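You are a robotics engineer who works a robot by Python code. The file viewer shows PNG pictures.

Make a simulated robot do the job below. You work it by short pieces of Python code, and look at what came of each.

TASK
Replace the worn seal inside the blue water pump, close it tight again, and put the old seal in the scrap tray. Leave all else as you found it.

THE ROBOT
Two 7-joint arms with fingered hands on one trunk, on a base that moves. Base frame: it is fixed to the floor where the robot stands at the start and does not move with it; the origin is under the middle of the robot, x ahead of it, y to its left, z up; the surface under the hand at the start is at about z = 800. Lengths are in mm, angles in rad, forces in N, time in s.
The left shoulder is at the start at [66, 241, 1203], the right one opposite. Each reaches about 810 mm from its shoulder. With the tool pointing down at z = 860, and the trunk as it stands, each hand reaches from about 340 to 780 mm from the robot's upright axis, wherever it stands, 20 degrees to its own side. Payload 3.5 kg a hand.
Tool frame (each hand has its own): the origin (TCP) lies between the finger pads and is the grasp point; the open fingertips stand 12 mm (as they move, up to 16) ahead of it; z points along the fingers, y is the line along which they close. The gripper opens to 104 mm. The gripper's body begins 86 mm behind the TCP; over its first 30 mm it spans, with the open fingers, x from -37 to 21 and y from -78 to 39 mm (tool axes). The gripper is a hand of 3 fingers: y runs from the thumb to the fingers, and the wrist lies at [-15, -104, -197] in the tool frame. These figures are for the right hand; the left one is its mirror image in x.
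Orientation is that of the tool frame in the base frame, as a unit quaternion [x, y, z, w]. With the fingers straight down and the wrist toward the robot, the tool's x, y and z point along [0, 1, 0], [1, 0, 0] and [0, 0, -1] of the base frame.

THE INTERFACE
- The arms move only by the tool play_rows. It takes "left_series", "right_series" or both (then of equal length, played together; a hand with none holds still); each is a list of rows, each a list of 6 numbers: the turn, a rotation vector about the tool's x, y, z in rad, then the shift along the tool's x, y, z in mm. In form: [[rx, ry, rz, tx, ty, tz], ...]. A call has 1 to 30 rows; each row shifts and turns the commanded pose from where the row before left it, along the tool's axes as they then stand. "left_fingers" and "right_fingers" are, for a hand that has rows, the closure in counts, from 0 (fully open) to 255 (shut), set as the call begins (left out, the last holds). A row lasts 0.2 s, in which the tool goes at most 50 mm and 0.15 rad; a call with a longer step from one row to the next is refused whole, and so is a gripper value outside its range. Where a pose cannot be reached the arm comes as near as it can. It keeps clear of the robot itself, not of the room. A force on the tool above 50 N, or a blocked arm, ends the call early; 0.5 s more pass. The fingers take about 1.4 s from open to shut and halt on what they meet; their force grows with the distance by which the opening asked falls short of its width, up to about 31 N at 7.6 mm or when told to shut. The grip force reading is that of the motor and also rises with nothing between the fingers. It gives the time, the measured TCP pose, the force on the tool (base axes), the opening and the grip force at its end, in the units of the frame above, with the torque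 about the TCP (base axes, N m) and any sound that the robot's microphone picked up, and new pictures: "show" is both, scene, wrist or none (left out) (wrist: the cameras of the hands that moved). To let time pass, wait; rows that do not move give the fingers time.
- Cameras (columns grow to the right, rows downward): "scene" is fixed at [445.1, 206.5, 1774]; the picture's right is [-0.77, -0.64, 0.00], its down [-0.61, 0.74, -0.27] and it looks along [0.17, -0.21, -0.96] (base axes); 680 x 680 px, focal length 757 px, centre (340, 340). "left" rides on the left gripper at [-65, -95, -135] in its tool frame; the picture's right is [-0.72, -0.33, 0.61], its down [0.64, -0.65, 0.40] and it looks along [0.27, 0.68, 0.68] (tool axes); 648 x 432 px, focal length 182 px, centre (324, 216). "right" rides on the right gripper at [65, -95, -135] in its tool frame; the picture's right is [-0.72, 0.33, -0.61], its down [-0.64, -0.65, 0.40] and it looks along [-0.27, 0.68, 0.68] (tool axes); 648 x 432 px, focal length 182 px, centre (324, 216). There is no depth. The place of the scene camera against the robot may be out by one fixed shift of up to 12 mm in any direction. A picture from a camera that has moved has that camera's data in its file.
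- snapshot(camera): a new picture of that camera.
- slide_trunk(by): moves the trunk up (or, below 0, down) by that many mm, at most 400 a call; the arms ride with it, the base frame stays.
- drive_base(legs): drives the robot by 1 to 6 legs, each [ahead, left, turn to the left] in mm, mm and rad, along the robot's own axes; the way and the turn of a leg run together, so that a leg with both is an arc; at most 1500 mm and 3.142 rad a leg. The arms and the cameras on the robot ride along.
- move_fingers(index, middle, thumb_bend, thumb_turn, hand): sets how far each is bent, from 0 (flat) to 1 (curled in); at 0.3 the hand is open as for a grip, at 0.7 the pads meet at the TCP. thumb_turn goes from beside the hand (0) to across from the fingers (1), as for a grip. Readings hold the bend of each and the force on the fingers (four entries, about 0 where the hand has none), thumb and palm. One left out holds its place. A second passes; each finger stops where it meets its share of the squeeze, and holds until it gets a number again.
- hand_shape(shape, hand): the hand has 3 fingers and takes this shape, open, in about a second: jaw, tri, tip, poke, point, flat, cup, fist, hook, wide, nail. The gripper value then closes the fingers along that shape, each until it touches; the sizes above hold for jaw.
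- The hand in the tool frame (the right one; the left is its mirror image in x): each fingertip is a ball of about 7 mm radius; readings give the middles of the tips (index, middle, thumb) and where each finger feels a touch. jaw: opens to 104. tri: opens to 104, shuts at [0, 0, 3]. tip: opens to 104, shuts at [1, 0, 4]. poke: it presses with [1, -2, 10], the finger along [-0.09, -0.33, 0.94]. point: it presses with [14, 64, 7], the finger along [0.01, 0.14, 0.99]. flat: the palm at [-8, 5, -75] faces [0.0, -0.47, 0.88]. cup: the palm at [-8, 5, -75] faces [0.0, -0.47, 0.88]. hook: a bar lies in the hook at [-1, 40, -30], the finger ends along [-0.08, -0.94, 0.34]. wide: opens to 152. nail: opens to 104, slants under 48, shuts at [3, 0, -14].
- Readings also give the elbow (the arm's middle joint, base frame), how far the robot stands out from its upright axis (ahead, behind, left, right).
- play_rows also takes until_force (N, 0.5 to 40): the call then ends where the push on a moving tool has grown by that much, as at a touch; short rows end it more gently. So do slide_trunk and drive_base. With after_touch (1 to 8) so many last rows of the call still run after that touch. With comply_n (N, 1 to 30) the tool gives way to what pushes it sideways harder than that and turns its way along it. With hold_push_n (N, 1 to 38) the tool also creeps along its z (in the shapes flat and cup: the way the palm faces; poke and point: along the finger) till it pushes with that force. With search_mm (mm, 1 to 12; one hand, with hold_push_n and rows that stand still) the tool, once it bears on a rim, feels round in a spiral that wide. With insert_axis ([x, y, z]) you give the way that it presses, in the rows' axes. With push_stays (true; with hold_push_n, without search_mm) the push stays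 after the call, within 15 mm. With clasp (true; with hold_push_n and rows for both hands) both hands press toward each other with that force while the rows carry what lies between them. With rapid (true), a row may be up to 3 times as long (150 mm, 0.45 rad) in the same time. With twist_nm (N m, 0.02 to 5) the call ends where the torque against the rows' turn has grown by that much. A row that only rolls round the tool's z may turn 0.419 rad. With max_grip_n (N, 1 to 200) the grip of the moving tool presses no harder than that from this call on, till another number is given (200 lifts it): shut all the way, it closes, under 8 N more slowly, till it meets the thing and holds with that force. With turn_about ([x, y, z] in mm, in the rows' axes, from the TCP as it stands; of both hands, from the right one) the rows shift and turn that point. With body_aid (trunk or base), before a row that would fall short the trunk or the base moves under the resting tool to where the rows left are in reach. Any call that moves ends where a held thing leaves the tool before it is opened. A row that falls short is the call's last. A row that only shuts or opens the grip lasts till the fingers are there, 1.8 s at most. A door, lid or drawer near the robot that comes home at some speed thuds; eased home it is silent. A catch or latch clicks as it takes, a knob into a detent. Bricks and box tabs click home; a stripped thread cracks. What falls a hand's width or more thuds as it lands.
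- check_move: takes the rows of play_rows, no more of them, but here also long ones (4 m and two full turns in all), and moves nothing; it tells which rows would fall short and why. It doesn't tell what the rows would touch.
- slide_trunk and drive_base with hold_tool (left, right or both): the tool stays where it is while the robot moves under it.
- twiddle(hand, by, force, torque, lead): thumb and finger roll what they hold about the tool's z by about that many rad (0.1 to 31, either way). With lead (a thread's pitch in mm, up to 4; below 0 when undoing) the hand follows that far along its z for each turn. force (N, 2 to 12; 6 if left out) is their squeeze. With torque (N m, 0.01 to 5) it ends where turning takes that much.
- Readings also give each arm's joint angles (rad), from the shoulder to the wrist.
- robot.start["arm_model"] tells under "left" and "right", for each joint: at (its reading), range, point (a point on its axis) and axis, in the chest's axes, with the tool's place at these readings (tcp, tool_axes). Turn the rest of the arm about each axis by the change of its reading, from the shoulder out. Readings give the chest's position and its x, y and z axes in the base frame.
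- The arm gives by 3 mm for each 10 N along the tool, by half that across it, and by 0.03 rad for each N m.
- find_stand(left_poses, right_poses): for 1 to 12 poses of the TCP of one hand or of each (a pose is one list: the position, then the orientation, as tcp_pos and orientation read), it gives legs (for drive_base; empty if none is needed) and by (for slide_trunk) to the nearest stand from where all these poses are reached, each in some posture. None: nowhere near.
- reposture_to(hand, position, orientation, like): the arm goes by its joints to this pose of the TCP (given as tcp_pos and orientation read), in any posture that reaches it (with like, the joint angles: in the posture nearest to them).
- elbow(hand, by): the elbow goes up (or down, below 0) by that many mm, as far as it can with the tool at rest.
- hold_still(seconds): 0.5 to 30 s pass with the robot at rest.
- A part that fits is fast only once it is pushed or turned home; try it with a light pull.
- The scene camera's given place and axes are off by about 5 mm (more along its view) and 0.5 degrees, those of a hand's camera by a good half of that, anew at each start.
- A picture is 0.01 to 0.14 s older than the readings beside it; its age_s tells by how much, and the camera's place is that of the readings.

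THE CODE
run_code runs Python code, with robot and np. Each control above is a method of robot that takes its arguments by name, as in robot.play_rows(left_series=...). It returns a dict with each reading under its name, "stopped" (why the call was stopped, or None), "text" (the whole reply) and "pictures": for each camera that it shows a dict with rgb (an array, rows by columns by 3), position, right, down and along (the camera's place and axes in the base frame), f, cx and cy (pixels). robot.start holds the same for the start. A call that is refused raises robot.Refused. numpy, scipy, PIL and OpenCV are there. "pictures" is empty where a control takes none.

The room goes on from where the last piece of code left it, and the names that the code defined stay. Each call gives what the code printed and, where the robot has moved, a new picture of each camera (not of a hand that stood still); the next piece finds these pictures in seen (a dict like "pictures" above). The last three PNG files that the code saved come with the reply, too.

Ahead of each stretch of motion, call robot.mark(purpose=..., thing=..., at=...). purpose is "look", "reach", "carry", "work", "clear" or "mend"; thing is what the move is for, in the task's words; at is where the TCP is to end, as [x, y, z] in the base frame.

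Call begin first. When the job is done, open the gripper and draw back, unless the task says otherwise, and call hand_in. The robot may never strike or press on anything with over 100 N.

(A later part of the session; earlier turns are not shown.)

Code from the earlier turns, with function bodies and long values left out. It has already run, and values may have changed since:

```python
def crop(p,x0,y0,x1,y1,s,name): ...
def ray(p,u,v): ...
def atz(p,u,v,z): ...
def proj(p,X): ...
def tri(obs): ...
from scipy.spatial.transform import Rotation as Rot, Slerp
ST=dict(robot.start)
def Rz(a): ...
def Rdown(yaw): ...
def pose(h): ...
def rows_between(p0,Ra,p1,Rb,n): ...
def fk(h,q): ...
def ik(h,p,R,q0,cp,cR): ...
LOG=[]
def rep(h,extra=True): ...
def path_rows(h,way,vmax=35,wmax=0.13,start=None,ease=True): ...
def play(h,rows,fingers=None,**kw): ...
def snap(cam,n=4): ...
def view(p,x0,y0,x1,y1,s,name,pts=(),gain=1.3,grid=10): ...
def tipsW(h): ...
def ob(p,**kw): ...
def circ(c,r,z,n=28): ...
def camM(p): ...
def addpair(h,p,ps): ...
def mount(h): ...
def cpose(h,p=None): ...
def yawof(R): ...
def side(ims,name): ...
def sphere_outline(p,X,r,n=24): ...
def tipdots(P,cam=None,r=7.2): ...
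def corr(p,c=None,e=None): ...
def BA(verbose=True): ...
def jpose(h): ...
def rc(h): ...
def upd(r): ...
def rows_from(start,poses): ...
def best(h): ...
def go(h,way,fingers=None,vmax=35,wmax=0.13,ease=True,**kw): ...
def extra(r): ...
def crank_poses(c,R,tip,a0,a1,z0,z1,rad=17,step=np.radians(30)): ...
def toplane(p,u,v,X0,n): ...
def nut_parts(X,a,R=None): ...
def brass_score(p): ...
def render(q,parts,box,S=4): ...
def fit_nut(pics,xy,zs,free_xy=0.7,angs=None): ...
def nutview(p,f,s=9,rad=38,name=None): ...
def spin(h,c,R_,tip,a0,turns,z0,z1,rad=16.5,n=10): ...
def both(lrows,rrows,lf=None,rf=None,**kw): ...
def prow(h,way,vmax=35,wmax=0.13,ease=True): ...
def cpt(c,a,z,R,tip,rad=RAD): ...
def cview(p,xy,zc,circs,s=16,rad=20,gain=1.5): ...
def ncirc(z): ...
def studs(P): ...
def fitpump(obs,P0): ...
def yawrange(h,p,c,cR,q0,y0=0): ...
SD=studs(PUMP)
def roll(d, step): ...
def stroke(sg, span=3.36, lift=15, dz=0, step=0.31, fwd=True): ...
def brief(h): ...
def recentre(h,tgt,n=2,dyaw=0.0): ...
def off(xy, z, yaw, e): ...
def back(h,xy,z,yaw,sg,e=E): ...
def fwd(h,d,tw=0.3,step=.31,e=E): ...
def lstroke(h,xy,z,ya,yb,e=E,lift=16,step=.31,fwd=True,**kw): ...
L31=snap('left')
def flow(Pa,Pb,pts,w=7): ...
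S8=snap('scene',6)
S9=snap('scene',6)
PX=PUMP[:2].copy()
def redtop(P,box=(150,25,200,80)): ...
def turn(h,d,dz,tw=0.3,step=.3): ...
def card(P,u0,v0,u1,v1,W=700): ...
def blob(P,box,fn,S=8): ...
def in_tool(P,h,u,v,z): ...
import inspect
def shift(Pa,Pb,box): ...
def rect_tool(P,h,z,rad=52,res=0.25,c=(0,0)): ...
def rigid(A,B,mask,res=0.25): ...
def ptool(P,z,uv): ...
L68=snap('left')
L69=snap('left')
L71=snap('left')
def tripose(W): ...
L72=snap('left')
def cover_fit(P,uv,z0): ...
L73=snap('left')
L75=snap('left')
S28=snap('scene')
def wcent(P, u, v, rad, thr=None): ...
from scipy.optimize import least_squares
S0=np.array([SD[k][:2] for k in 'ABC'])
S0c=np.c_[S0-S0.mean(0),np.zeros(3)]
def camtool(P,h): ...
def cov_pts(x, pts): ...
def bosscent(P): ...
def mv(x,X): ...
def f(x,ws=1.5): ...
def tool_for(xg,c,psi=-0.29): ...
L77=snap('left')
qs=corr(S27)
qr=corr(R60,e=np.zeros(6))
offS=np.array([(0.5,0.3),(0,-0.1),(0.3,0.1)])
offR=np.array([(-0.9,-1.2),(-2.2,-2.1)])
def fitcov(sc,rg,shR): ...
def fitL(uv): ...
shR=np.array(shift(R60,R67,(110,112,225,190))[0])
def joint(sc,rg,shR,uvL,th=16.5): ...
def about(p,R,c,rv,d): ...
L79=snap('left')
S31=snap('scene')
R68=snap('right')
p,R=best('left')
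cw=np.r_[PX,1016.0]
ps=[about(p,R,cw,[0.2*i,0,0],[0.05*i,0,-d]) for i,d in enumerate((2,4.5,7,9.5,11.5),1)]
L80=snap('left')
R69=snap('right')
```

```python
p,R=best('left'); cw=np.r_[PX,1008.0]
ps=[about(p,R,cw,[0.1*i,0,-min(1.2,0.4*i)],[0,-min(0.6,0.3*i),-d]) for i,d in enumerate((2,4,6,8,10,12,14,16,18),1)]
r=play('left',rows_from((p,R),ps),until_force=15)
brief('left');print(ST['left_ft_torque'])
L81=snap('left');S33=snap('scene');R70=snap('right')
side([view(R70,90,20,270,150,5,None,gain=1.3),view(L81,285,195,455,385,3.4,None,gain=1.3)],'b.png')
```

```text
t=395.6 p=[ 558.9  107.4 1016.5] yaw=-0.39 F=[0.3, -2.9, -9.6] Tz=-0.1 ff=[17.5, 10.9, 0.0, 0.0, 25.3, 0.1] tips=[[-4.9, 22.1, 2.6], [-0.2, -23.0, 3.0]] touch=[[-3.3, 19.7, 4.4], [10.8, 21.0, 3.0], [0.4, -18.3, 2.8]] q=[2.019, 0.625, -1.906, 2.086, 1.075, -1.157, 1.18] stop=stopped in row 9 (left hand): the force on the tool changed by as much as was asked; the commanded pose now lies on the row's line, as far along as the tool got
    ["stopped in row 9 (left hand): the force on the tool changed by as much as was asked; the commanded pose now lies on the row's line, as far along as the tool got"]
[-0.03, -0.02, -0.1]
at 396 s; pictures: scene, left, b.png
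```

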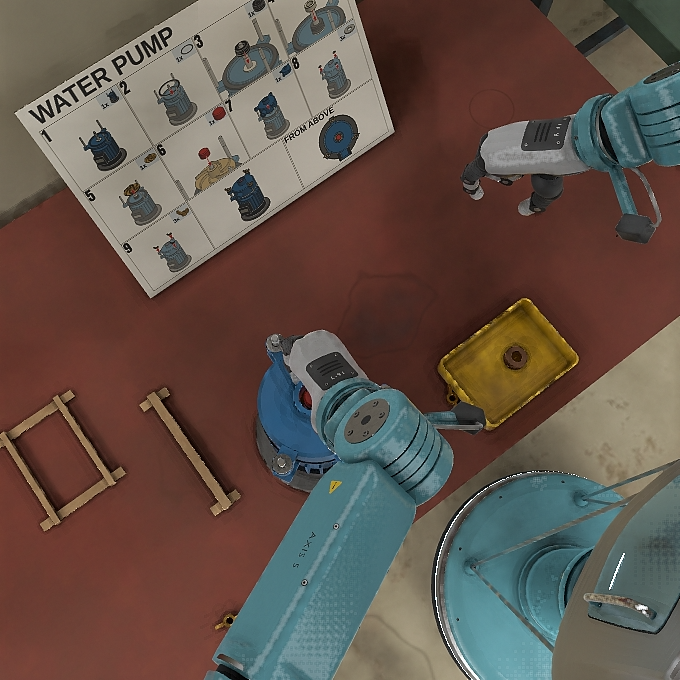

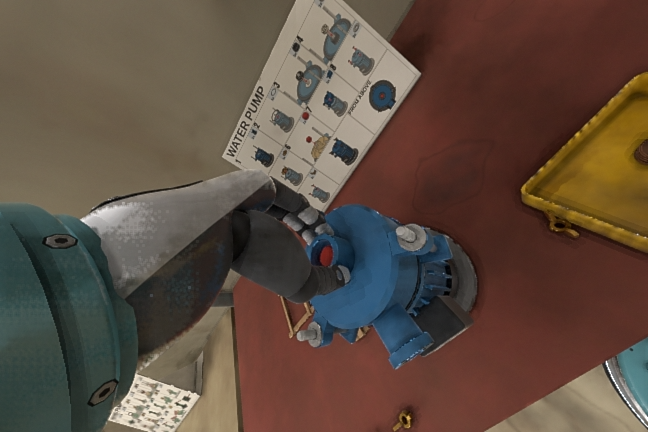

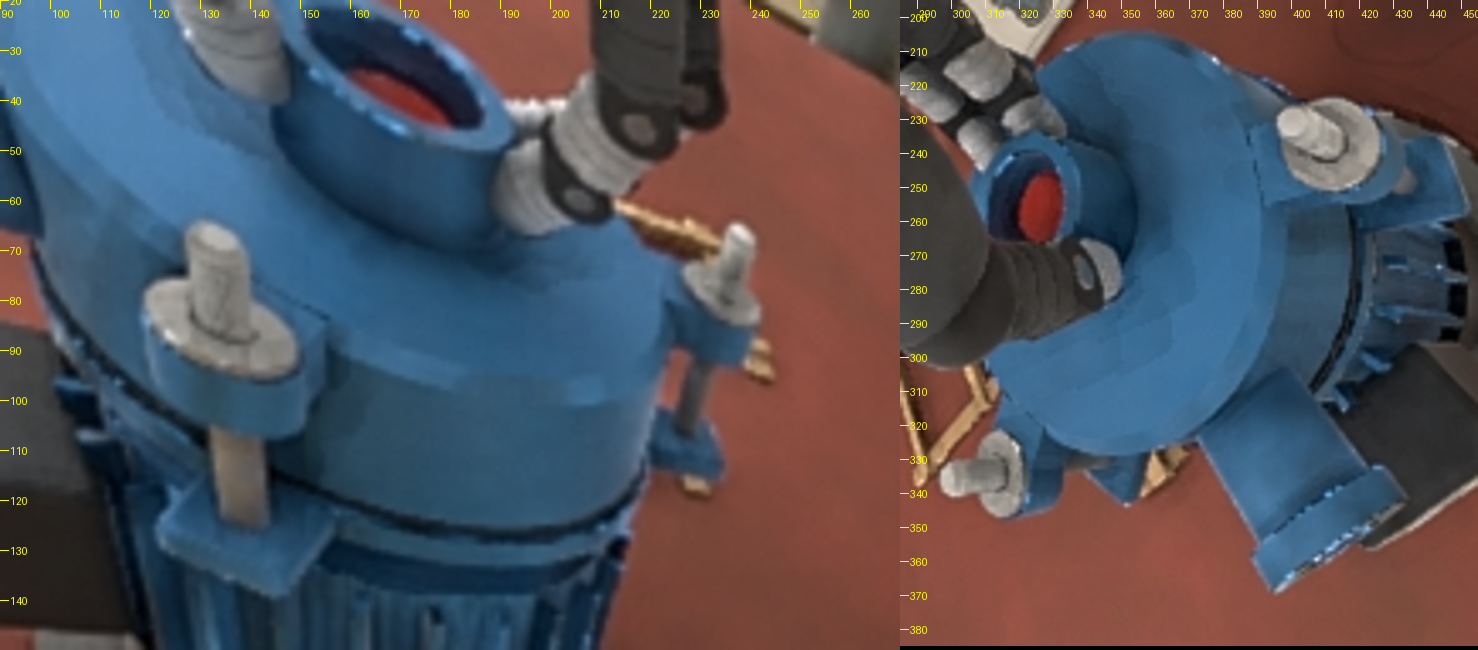

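```python
robot.mark(purpose='work',thing='pump cover',at=[558.9,107,1012])
r=play('left',[[0]*6]*3,hold_push_n=4)
brief('left')
R71=snap('right');print(shift(R70,R71,(115,70,245,125)))
for l in LOG:
    if l['time_s']<215:
        for h in('left','right'):
            if h+'_tcp_pos' in l and l[h+'_tcp_pos'][2]<1030 and l[h+'_tcp_pos'][2]>1000 and (max(l[h+'_finger forces'])>0.4):
                Rm=Rot.from_quat(l[h+'_orientation']).as_matrix() if h+'_orientation' in l else None
                print(l['time_s'],h[0],l[h+'_tcp_pos'],round(yawof(Rm),2) if Rm is not None else '',l[h+'_ft_force'],l[h+'_ft_torque'][2],l[h+'_finger forces'][0],l[h+'_finger forces'][4],l[h+'_fingertips'][0],l[h+'_fingertips'][2],l.get(h+'_touch'),(l['stopped'] or '')[20:70])
```

```text
t=396.3 p=[ 558.6  107.6 1016.8] yaw=-0.39 F=[2.0, -4.4, -11.0] Tz=-0.12 ff=[18.0, 11.1, 0.0, 0.0, 24.8, 0.1] tips=[[-4.9, 22.1, 2.6], [-0.2, -23.0, 3.0]] touch=[[-2.8, 19.2, 4.3], [11.2, 21.3, 3.5], [-0.1, -17.9, 2.8]] q=[2.019, 0.627, -1.904, 2.087, 1.077, -1.157, 1.18] stop=None
([-0.43, -0.19], 0.964)
6.4 l [541.6, 181.7, 1015.8] -0.24 [-0.9, -1.2, 3.6] -0.01 4.1 0.7 [-3.1, 11.0, 3.1] [-1.6, -6.7, 1.8] [[0.5, 7.9, 5.0], None, [0.9, -0.4, 3.1]] 
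11.4 l [545.5, 185.6, 1016.9] -0.23 [1.1, 5.1, 17.5] 0.04 2.3 1.9 [-1.4, 8.2, 3.8] [3.4, -8.5, 3.4] [[-3.2, 3.1, 2.6], None, [-1.0, -4.1, 3.1]] 
12.3 l [545.6, 185.2, 1016.4] -0.24 [1.7, 3.1, 2.4] 0.0 0.6 0.0 [-1.1, 10.2, 2.9] [2.9, -12.0, 3.1] [[-2.7, 3.7, 3.2], None, None] 
15.0 l [544.9, 183.7, 1015.7] 1.15 [-0.1, -0.7, -0.5] -0.05 1.7 1.7 [-0.9, 11.7, 3.2] [0.2, -13.3, 3.0] [[4.1, 8.6, 2.7], None, [-4.3, -10.1, 3.2]] 
22.5 l [517.9, 196.3, 1016.8] 0.0 [2.8, -1.4, -0.3] -0.03 1.8 0.0 [1.4, 39.2, 4.6] [0.0, -36.5, 2.4] [[1.0, 33.4, 2.1], None, None] 
33.3 l [544.0, 183.9, 1010.9] -0.07 [1.9, 0.2, 0.1] -0.01 5.9 5.0 [-1.6, 12.2, 3.6] [0.1, -13.2, 2.9] [[-2.6, 6.5, 3.3], None, [-0.3, -7.7, 2.6]] 
53.8 r [491.5, 58.6, 1018.4] 0.4 [0.7, -0.8, -0.8] -0.03 1.1 0.0 [-0.5, 42.8, 4.7] [-0.8, -35.9, 3.8] [[-0.8, 36.5, 4.4], None, None] 
60.3 r [482.3, 40.7, 1018.3] 0.36 [-10.9, -37.1, 9.1] -0.86 40.0 0.0 [-1.0, 26.3, 2.6] [-0.8, -35.9, 3.8] [[2.2, 30.4, 6.5], None, None] 
63.1 r [485.6, 64.5, 1016.8] 0.41 [10.8, 13.3, -3.6] 0.31 17.5 0.0 [1.3, 37.2, 4.0] [-0.8, -35.9, 3.8] [[-0.9, 34.2, 0.5], None, None] 
73.8 l [632.8, 92.3, 1015.2] 1.39 [0.2, -0.7, 0.1] -0.05 1.0 1.2 [-0.3, 17.9, 3.8] [1.0, -18.4, 3.0] [[4.8, 13.9, 4.6], None, [-5.0, -15.2, 2.7]] 
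79.4 l [633.7, 92.0, 1016.1] 1.39 [-1.6, -0.2, 0.4] -0.07 0.4 1.9 [0.5, 16.9, 3.7] [0.8, -17.9, 3.9] [[4.9, 13.9, 4.4], None, [-4.4, -14.9, 3.3]] 
91.9 l [629.8, 93.5, 1016.8] 1.3 [1.7, -0.1, 0.2] -0.03 1.9 0.0 [-0.4, 14.8, 3.3] [-0.3, -14.3, 2.3] [[3.8, 12.3, 3.2], None, None] 
98.0 l [628.9, 92.9, 1017.5] 1.29 [-0.3, 0.4, -0.1] 0.0 0.6 0.0 [-0.5, 16.6, 3.8] [-0.2, -17.7, 3.3] [[5.2, 14.1, 3.6], None, None] eft hand): the held thing left the tool; the comma
103.3 l [630.8, 94.5, 1017.3] 1.31 [2.6, 1.1, -0.4] -0.02 1.9 0.1 [-0.4, 16.0, 4.1] [-0.2, -17.7, 3.3] [[5.2, 12.5, 3.1], None, None] 
108.4 l [629.8, 92.6, 1019.9] 1.3 [2.9, 0.5, -0.5] -0.06 2.5 0.0 [-0.1, 16.7, 4.1] [-0.2, -17.7, 3.3] [[4.4, 13.8, 3.8], None, None] 
113.7 l [628.8, 93.5, 1018.2] 1.3 [2.1, -0.3, 0.5] -0.05 1.9 0.1 [0.2, 16.2, 4.2] [-0.2, -17.7, 3.3] [[4.0, 13.4, 3.5], None, None] 
122.0 l [634.5, 93.0, 1011.3] 0.62 [-0.4, -0.6, -0.6] 0.04 5.3 6.3 [-0.9, 12.7, 3.9] [0.6, -13.5, 2.8] [[-1.3, 7.3, 4.6], None, [1.7, -8.1, 3.1]] 
140.7 l [562.2, 112.8, 1011.6] -0.28 [1.3, 0.4, -0.8] 0.02 9.2 12.4 [-5.6, 23.9, 4.1] [-0.6, -24.4, 3.3] [[-6.6, 19.0, 4.0], [8.1, 18.1, 4.0], [-1.7, -20.4, 2.5]] 
142.2 l [562.2, 112.8, 1016.1] -0.28 [1.5, 1.0, -0.1] 0.05 10.3 14.0 [-6.3, 23.8, 4.3] [-0.7, -24.7, 3.1] [[-5.8, 19.6, 4.1], [7.9, 17.5, 3.5], [0.2, -19.8, 2.6]] ft hand): the force on the tool changed by as much
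145.9 l [561.7, 111.5, 1012.5] -0.28 [-1.2, 0.3, 0.2] 0.01 17.7 26.1 [-6.8, 24.1, 3.5] [0.4, -23.3, 3.1] [[-6.0, 19.9, 3.8], [9.1, 19.6, 3.2], [-0.8, -19.8, 3.7]] 
147.4 l [561.8, 111.8, 1017.0] -0.29 [-0.8, -1.8, -16.0] -0.09 19.5 26.4 [-6.0, 21.6, 3.8] [-0.3, -21.9, 3.1] [[-3.6, 19.9, 4.2], [8.9, 20.1, 7.5], [0.3, -20.1, 3.2]] 
148.5 l [561.6, 111.3, 1028.5] -0.29 [-3.1, -0.8, -15.9] -0.11 19.3 27.1 [-4.9, 21.6, 4.5] [-0.1, -23.2, 3.6] [[-3.4, 19.6, 4.1], [8.6, 18.9, 7.2], [-0.9, -20.4, 2.4]]
at 396 s; pictures: scene
```

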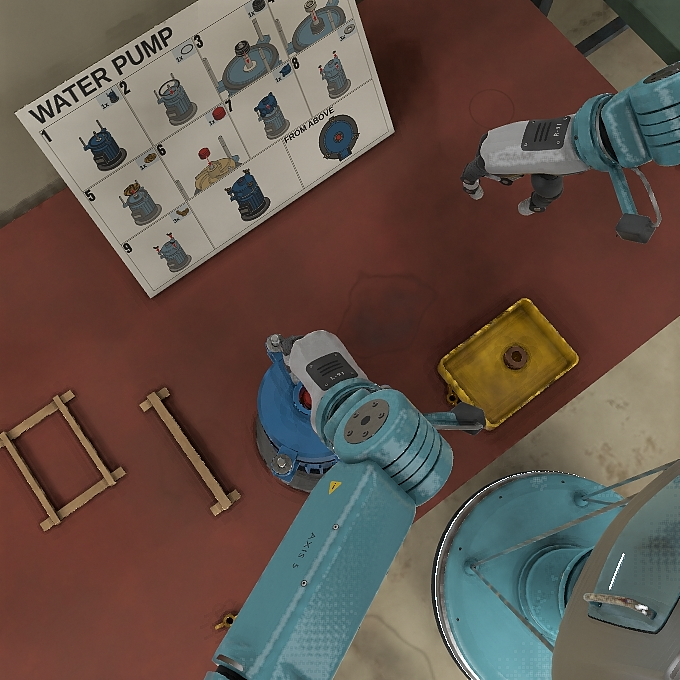

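```python
for xy in ([479.5,294.5],[495.5,360]):
    print('scene',fit_nut([S28],xy,[802.5],free_xy=4))
    print('left',fit_nut([L72,L73,L75] if xy[1]>330 else [L68,L72],xy,[802.5],free_xy=4))
print('fallen',fit_nut([S28],[450.5,-22],[802.5],free_xy=4),fit_nut([L69,L71,L77],[450.5,-22],[802.5],free_xy=4))
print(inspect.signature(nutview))
side([view(L31,300,222,355,285,10,None,gain=1.4),view(L73,485,300,585,365,8,None,gain=1.4)],'a.png')
for l in LOG:
    if 'left_tcp_pos' in l and l['left_tcp_pos'][2]<830 and l['time_s']<140:
        print(l['time_s'],l['left_tcp_pos'],round(yawof(Rot.from_quat(l['left_orientation']).as_matrix()),2),l['left_ft_force'],l['left_finger forces'],l['left_fingertips'][0],l['left_fingertips'][2],l.get('left_touch'))
```

```text
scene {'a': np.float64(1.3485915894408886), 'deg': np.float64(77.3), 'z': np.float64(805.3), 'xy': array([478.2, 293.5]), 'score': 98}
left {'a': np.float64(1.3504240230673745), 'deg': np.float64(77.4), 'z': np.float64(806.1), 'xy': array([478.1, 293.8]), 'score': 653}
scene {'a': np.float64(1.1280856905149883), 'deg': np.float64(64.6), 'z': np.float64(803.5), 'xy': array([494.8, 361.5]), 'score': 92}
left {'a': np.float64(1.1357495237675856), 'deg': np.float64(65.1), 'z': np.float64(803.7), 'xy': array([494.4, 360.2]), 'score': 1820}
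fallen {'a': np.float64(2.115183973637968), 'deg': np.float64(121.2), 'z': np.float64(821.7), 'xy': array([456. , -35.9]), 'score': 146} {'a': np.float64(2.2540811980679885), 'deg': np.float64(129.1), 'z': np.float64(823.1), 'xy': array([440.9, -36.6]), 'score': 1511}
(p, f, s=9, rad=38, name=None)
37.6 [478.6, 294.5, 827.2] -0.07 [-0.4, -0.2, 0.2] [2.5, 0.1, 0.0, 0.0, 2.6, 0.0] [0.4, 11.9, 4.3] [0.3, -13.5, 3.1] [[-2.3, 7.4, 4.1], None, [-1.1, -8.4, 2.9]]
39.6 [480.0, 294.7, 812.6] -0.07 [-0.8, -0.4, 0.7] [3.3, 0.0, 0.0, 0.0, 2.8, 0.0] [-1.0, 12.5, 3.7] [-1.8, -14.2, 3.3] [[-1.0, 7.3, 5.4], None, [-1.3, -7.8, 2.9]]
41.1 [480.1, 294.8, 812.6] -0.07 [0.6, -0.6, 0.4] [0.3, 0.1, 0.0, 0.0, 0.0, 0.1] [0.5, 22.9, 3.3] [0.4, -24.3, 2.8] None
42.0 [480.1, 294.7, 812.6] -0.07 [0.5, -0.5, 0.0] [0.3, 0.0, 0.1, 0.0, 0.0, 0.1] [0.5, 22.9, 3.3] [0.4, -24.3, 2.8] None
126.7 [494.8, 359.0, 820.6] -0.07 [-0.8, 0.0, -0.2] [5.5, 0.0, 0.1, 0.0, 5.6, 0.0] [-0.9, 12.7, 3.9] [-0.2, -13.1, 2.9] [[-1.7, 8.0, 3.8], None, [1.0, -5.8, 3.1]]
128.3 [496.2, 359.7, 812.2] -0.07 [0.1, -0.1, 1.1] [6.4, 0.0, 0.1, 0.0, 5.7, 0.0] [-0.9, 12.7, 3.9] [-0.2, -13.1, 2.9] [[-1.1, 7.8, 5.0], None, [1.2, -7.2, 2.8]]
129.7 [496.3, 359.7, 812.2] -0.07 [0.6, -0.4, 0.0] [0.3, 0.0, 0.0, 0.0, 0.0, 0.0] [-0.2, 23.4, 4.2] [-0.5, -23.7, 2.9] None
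at 396 s; pictures: a.png
```

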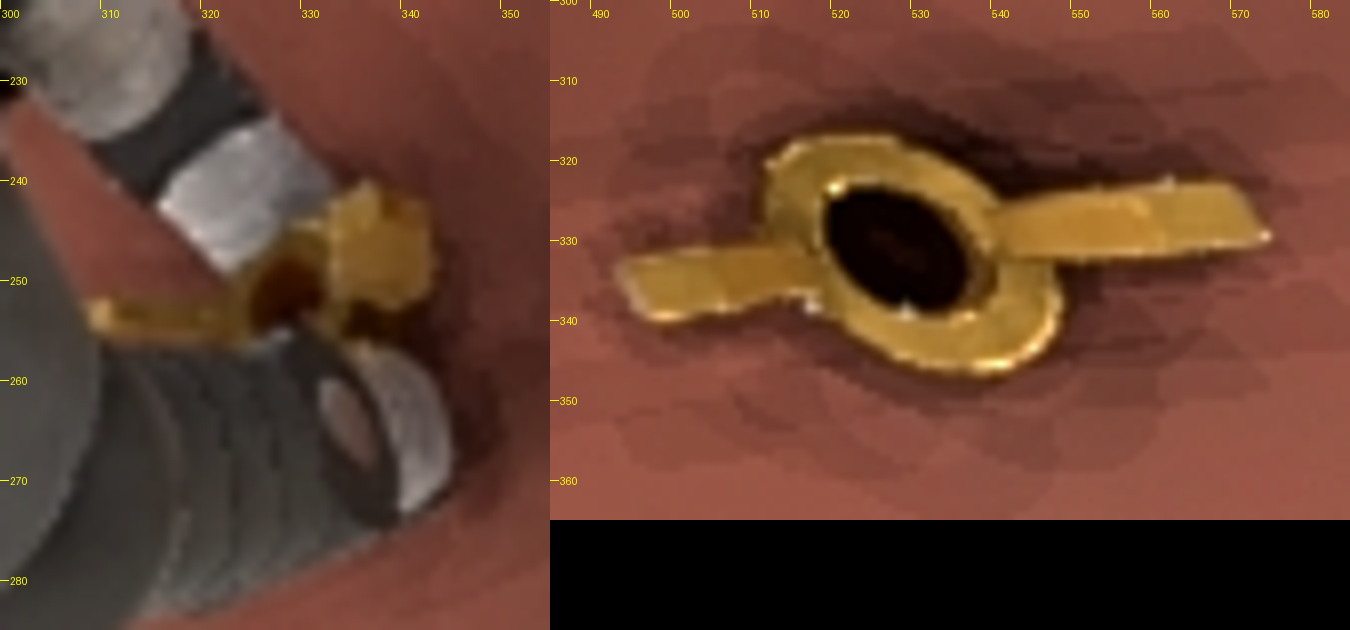

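```python
robot.mark(purpose='clear',thing='pump cover',at=[560,110,1062])
p,R=best('left')
r=play('left',rows_from((p,R),[(p+[0.2,-0.4,-2],R),(p+[0.3,-0.7,-3.5],R)]))
r=play('left',[[0]*6],fingers=120)
N1=np.array([478.6,293.7]);Rn=Rdown(-0.22)
robot.mark(purpose='reach',thing='wing nut',at=[*N1,812.6])
p,R=best('left')
r=go('left',[(p+[0,0,35],R),([552,135,1062],Rdown(-.33)),([505,262,1050],Rdown(-.27)),([482,292,960],Rn),([*N1,838],Rn)],vmax=42)
upd(robot.hand_shape(shape='tip',hand='left'))
brief('left')
L82=snap('left');S34=snap('scene');R72=snap('right')
f1=fit_nut([L82],N1,[802.5],free_xy=4);print(f1)
side([view(corr(S34),250,320,410,490,4.5,None,gain=1.3),view(corr(S9),250,320,410,490,4.5,None,gain=1.3)],'a.png')
view(L82,310,230,375,290,12,'b.png',gain=1.4)
view(R72,90,20,270,150,7,'c.png',gain=1.3)
```

```text
t=403.8 p=[480.1 293.1 834.2] yaw=-0.22 F=[-0.3, 0.6, -0.8] Tz=-0.01 ff=[0.1, 0.0, 0.0, 0.0, 0.1, 0.1] tips=[[0.0, 57.9, 1.3], [0.1, -58.6, 1.7]] touch=None q=[1.609, 1.292, -2.164, 2.208, 0.365, -0.723, 1.309] stop=None
{'a': np.float64(1.30609991484434), 'deg': np.float64(74.8), 'z': np.float64(797.5), 'xy': array([480. , 292.9]), 'score': 217}
at 404 s; pictures: scene, left, a.png, b.png, c.png
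```

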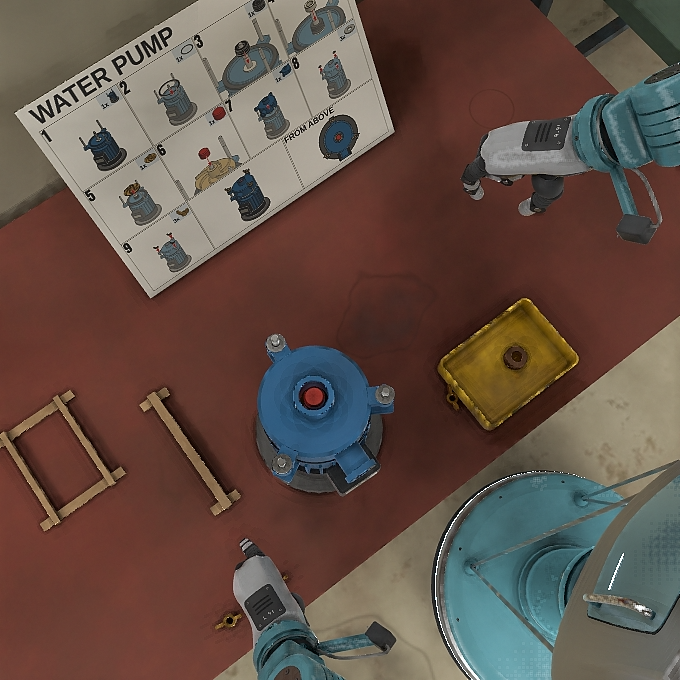

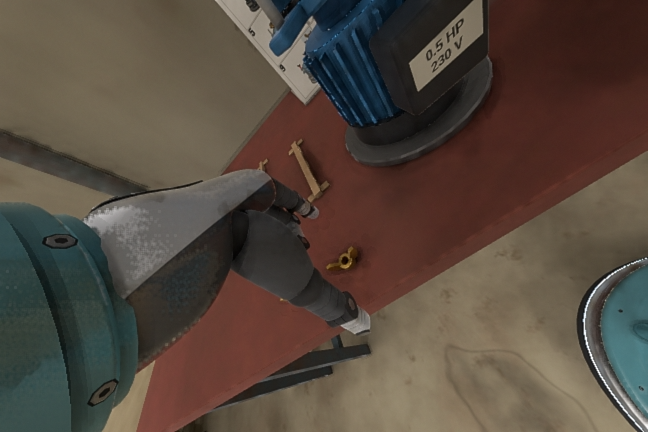

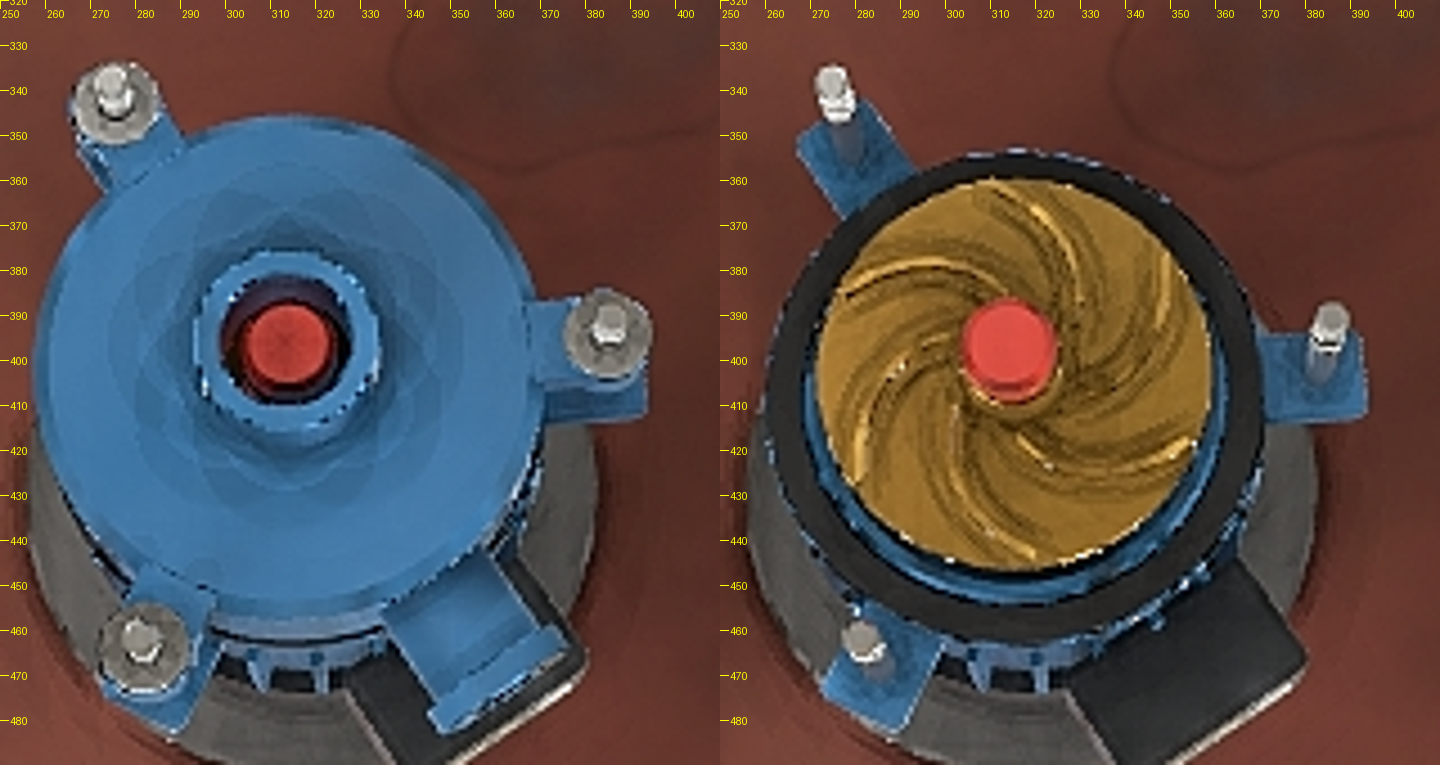

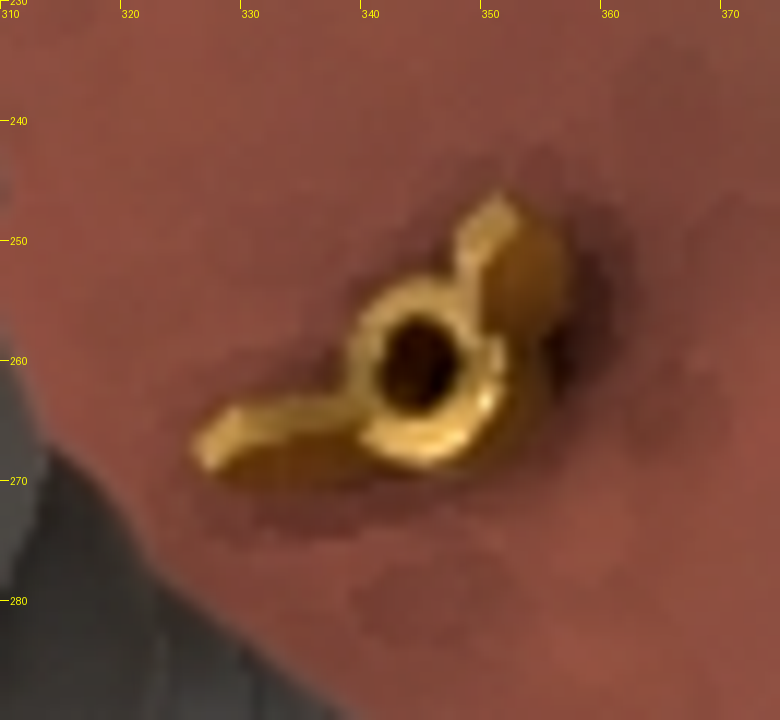

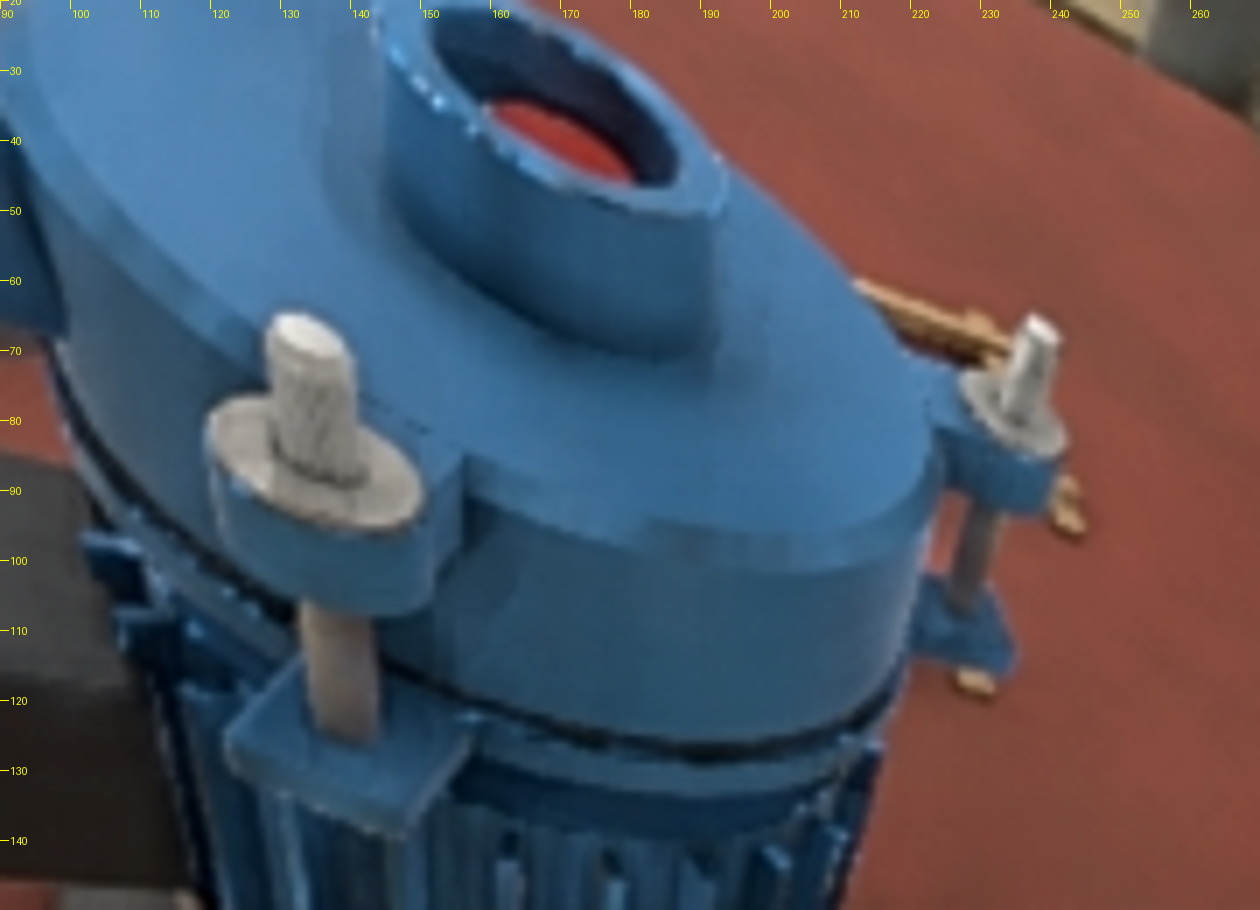

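```python
q=corr(R72,e=np.zeros(6))
for k,top,w in (('B',(134.3,67.9),wcent(R72,135,86,18)[0]),('A',(238.5,67.0),(234.8,78.4))):
    o=np.array(top)-proj(q,[*SD[k][:2],1016.4]); zs=np.arange(990,1010,0.1)
    print(k,w,zs[np.argmin([np.linalg.norm(proj(q,[*SD[k][:2],z])+o-w) for z in zs])])
p,R=best('left');print(pose('left')[0],cpose('left')[0],jpose('left')[0])
print('ref',in_tool(L31,'left',328.7,251.3,0.3),'now',[in_tool(L82,'left',344.8,260.3,z) for z in (p[2]-812,p[2]-810,p[2]-808)])
w1=in_tool(L82,'left',327.5,266.5,p[2]-821);w2=in_tool(L82,'left',351.3,247.6,p[2]-821);print(w1,w2,np.linalg.norm(w1-w2))
side([view(corr(P),250,320,410,490,4.5,None,gain=1.3) for P in (S34,S8)],'a.png')
```

```text
B [135.6  81.5] 1002.7000000000029
A (234.8, 78.4) 998.800000000002
[480.1 294.  834. ] [479.8 292.1 833.8] [480.6 293.1 834.7]
ref [-0.6  1.4  0.3] now [array([-2. , -3.3, 22.2]), array([-1.2, -2.1, 24.2]), array([-0.4, -1. , 26.2])]
[13.5 -2.4 13.2] [-17.2  -2.2  13.2] 30.726423324630247
at 404 s; pictures: a.png
```

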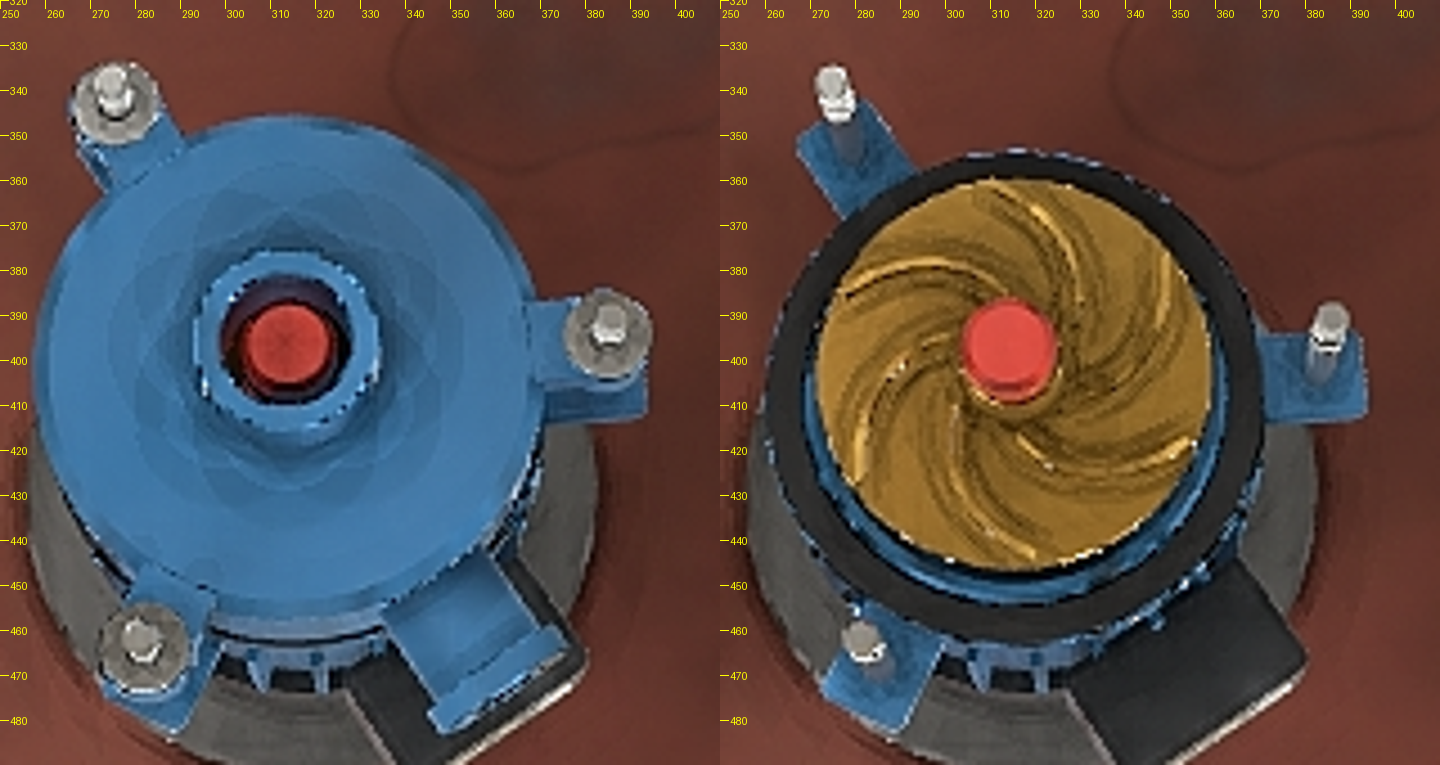

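```python
p,R=best('left'); t=p+R@[-0.8,-3.2,0]; t[2]=812.3
r=go('left',[(t+[0,0,12],Rn),(t+[0,0,6],Rn)],vmax=6,fingers=178)
r=go('left',[(t+[0,0,-1],Rn)],vmax=2,until_force=1.5,ease=False)
brief('left')
L83=snap('left')
side([view(P,300,222,355,285,11,None,gain=1.4) for P in (L83,L31)],'a.png')
```

```text
t=406.9 p=[476.9 292.3 812.9] yaw=-0.22 F=[-0.8, 0.1, 1.8] Tz=0.02 ff=[1.8, 0.1, 0.0, 0.0, 0.0, 0.1] tips=[[-0.1, 21.7, 3.2], [0.6, -23.8, 3.7]] touch=[[-2.7, 24.1, 12.4], None, None] q=[1.532, 1.253, -2.152, 2.164, 0.29, -0.712, 1.375] stop=stopped in row 4 (left hand): the force on the tool changed by as much as was asked; the commanded pose now lies on the row's line, as far along as the tool got
    ["stopped in row 4 (left hand): the force on the tool changed by as much as was asked; the commanded pose now lies on the row's line, as far along as the tool got"]
at 407 s; pictures: scene, left, a.png
```

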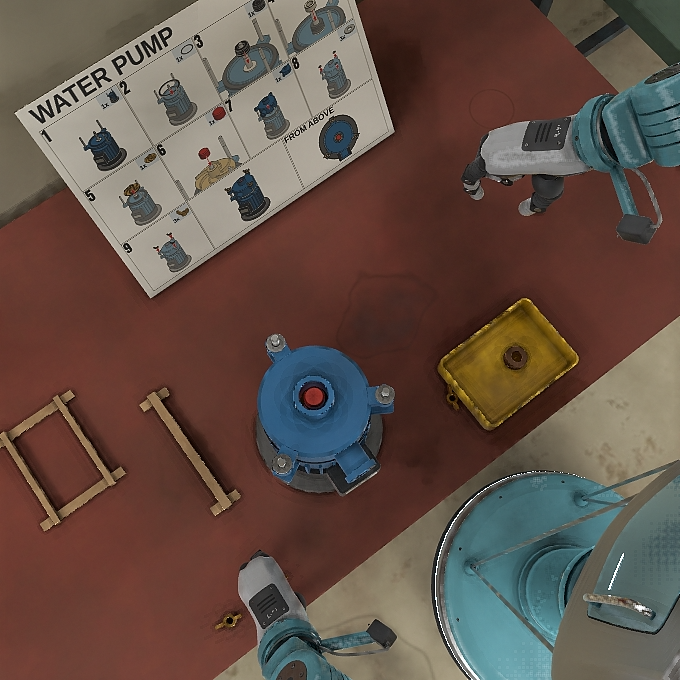

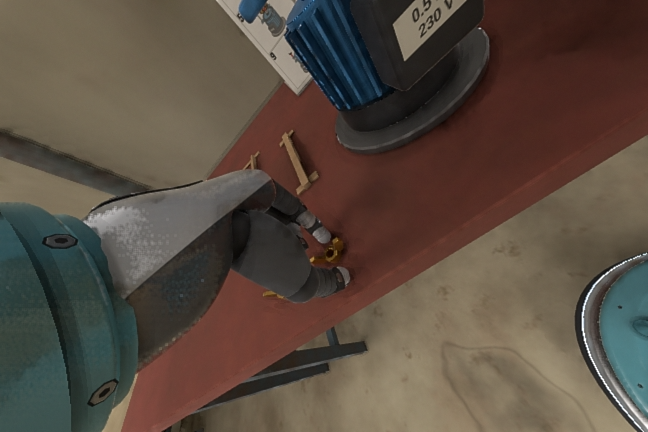

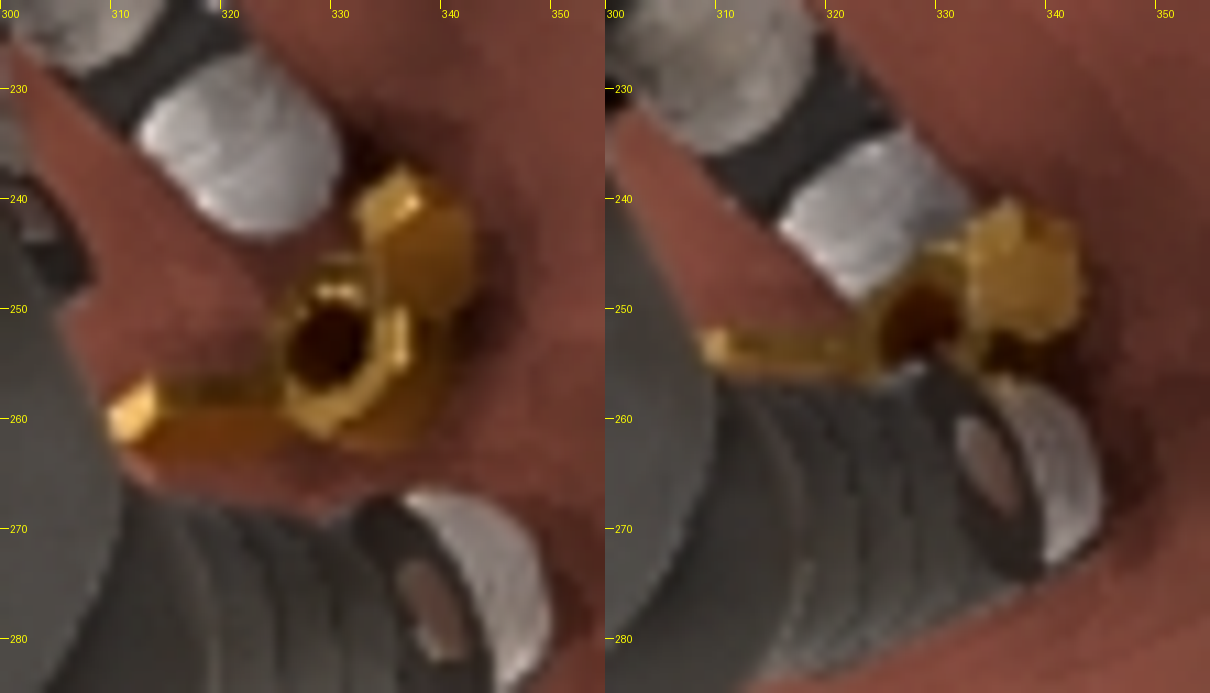

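```python
r=play('left',[[0,0,0,0,-1.0,-0.3]],fingers=195)
r=play('left',[[0]*6],fingers=255,max_grip_n=6)
brief('left')
L84=snap('left')
robot.mark(purpose='carry',thing='wing nut',at=[*SD['A'][:2],1012])
r=play('left',[[0,0,0,0,0,-d] for d in (3,6,8)])
brief('left')
L85=snap('left')
side([view(P,300,222,355,285,9,None,gain=1.4) for P in (L84,L85,L31)],'a.png')
```

```text
t=408.7 p=[476.  293.5 812.3] yaw=-0.22 F=[0.3, -0.1, -1.5] Tz=0.05 ff=[0.0, 0.1, 0.0, 0.0, 0.0, 0.0] tips=[[-0.9, 10.2, 2.6], [0.8, -12.4, 1.7]] touch=None q=[1.531, 1.257, -2.154, 2.166, 0.286, -0.712, 1.375] stop=None
t=409.8 p=[476.5 293.  830.5] yaw=-0.22 F=[-0.5, -0.4, 0.1] Tz=0.01 ff=[6.4, 0.0, 0.0, 0.1, 5.6, 0.0] tips=[[-1.2, 8.8, 3.7], [-0.6, -8.1, 2.6]] touch=[[-1.2, 5.1, 0.9], None, [0.0, -4.3, 0.0]] q=[1.58, 1.29, -2.147, 2.21, 0.358, -0.733, 1.312] stop=None
at 410 s; pictures: scene, left, a.png
```

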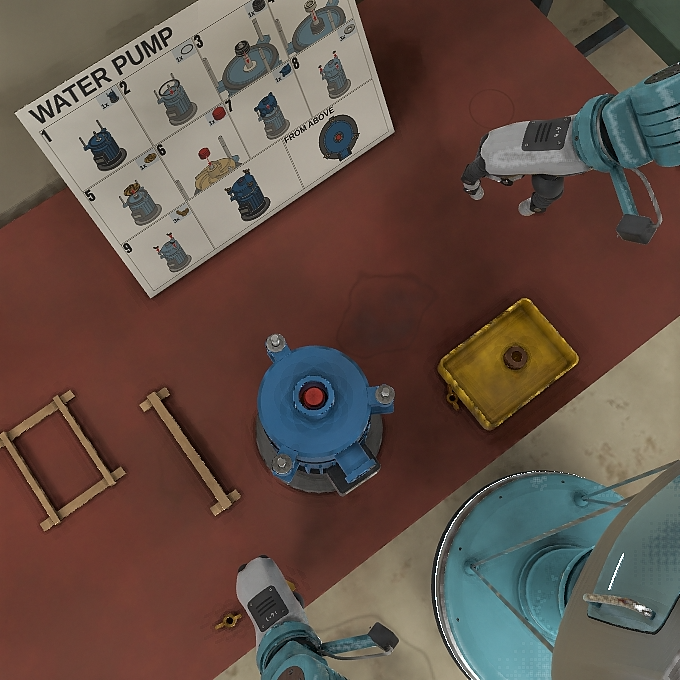

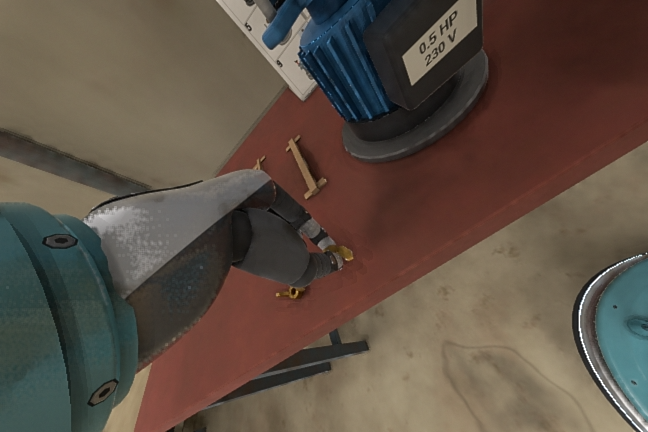

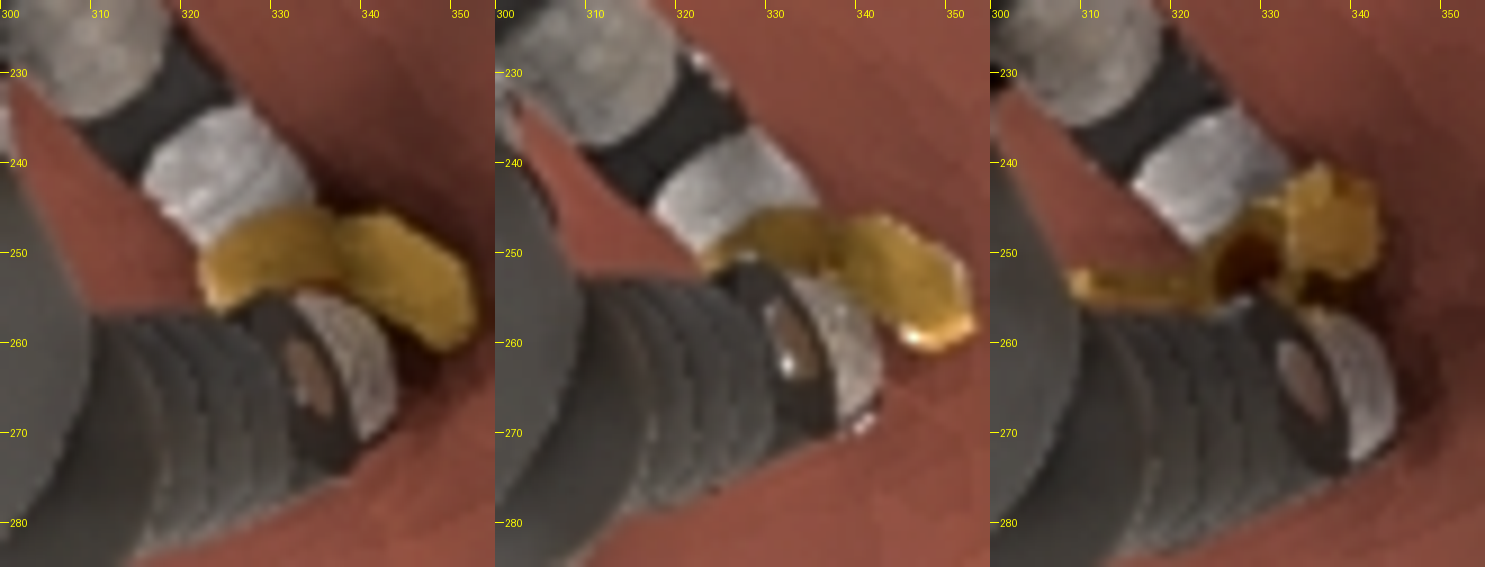

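```python
def Rlean(yaw,lean):  # lean>0: the hand's body leans toward the tool's +x
    return Rdown(yaw)@Rot.from_rotvec([0,-lean,0]).as_matrix()
print(Rlean(-0.2,0.9)[:,2])
LP=np.array([565,385.])
def chk(h,way):
    rows=path_rows(h,way,150,0.6,start=best(h),ease=False); return robot.check_move(**{h+'_series':rows})['text'].split('\n')[0][:230]
for yw in (-0.2,-0.5,0.1):
    base=[([540,350,860],Rdown(yw-1.0)),([*LP,813],Rdown(yw-1.57)),([*LP,860],Rdown(yw-1.3)),([*LP,850],Rlean(yw,0.9)),([*LP,811],Rlean(yw,0.9)),([*LP,900],Rlean(yw,0.7))]
    print(yw,chk('left',base))
    for y2 in (-1.2,-0.6,0,0.6):
        print('   C',y2,chk('left',base+[([545,280,1060],Rlean((yw+y2)/2,0)),([*SD['C'][:2],1050],Rlean(y2,-0.67)),([*SD['C'][:2],1018],Rlean(y2,-0.67))]))
```

```text
[-0.2 -0.8 -0.6]
-0.2 every row is in reach
   C -1.2 every row is in reach
   C -0.6 every row is in reach
   C 0 every row is in reach
   C 0.6 every row is in reach
-0.5 left hand would fall short: row 5, 6 (row 5: the arm is stretched; short by 2.0 mm and 0.262 rad; another posture of the arm reaches the last pose; with body_aid the robot looks for a place from which the rows are in reach)
   C -1.2 left hand would fall short: row 5, 6 (row 5: the arm is stretched; short by 4.0 mm and 0.122 rad; another posture of the arm reaches the last pose; with body_aid the robot looks for a place from which the rows are in reach)
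   C -0.6 left hand would fall short: row 5, 6 (row 5: the arm is stretched; short by 2.0 mm and 0.14 rad; another posture of the arm reaches the last pose; with body_aid the robot looks for a place from which the rows are in reach)
   C 0 left hand would fall short: row 5, 6 (row 5: the arm is stretched; short by 2.0 mm and 0.14 rad; another posture of the arm reaches the last pose; with body_aid the robot looks for a place from which the rows are in reach)
   C 0.6 left hand would fall short: row 6, 7 (row 6: the arm is stretched; short by 5.0 mm and 0.559 rad; another posture of the arm reaches the last pose; with body_aid the robot looks for a place from which the rows are in reach)
0.1 every row is in reach
   C -1.2 every row is in reach
   C -0.6 every row is in reach
   C 0 every row is in reach
   C 0.6 every row is in reach
at 410 s; pictures: scene
```

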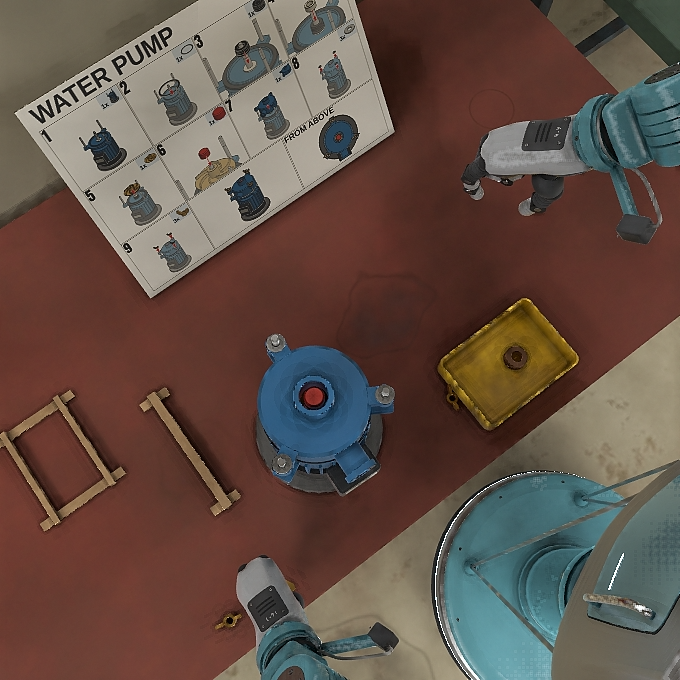

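```python
LP=np.array([578,380.]);yw=0.1
print(chk('left',[([540,340,860],Rdown(yw-1.0)),([*LP,813],Rdown(yw-1.57)),([*LP,860],Rdown(yw-1.3)),([*LP,850],Rlean(yw,0.9)),([*LP,809],Rlean(yw,0.9)),([*LP,900],Rlean(yw,0.7))]))
robot.mark(purpose='mend',thing='wing nut',at=[*LP,813])
Rl=Rdown(yw-1.57)
r=go('left',[([505,300,856],Rdown(-0.55)),([560,355,852],Rdown(-1.2)),([*LP,830],Rl),([*LP,822],Rl)],vmax=22)
brief('left')
L86=snap('left');S35=snap('scene')
side([view(L86,300,222,365,285,11,None,gain=1.4)],'a.png')
```

```text
every row is in reach
t=412.6 p=[577.  379.6 821.4] yaw=-1.47 F=[0.1, 0.0, -0.2] Tz=-0.06 ff=[6.2, 0.1, 0.1, 0.0, 5.8, 0.1] tips=[[-1.2, 8.8, 3.7], [-0.6, -8.1, 2.6]] touch=[[-1.1, 4.4, 1.2], None, [0.1, -4.2, 0.0]] q=[1.391, 0.92, -1.751, 0.956, 2.379, -1.136, -1.756] stop=None
at 413 s; pictures: scene, left, a.png
```

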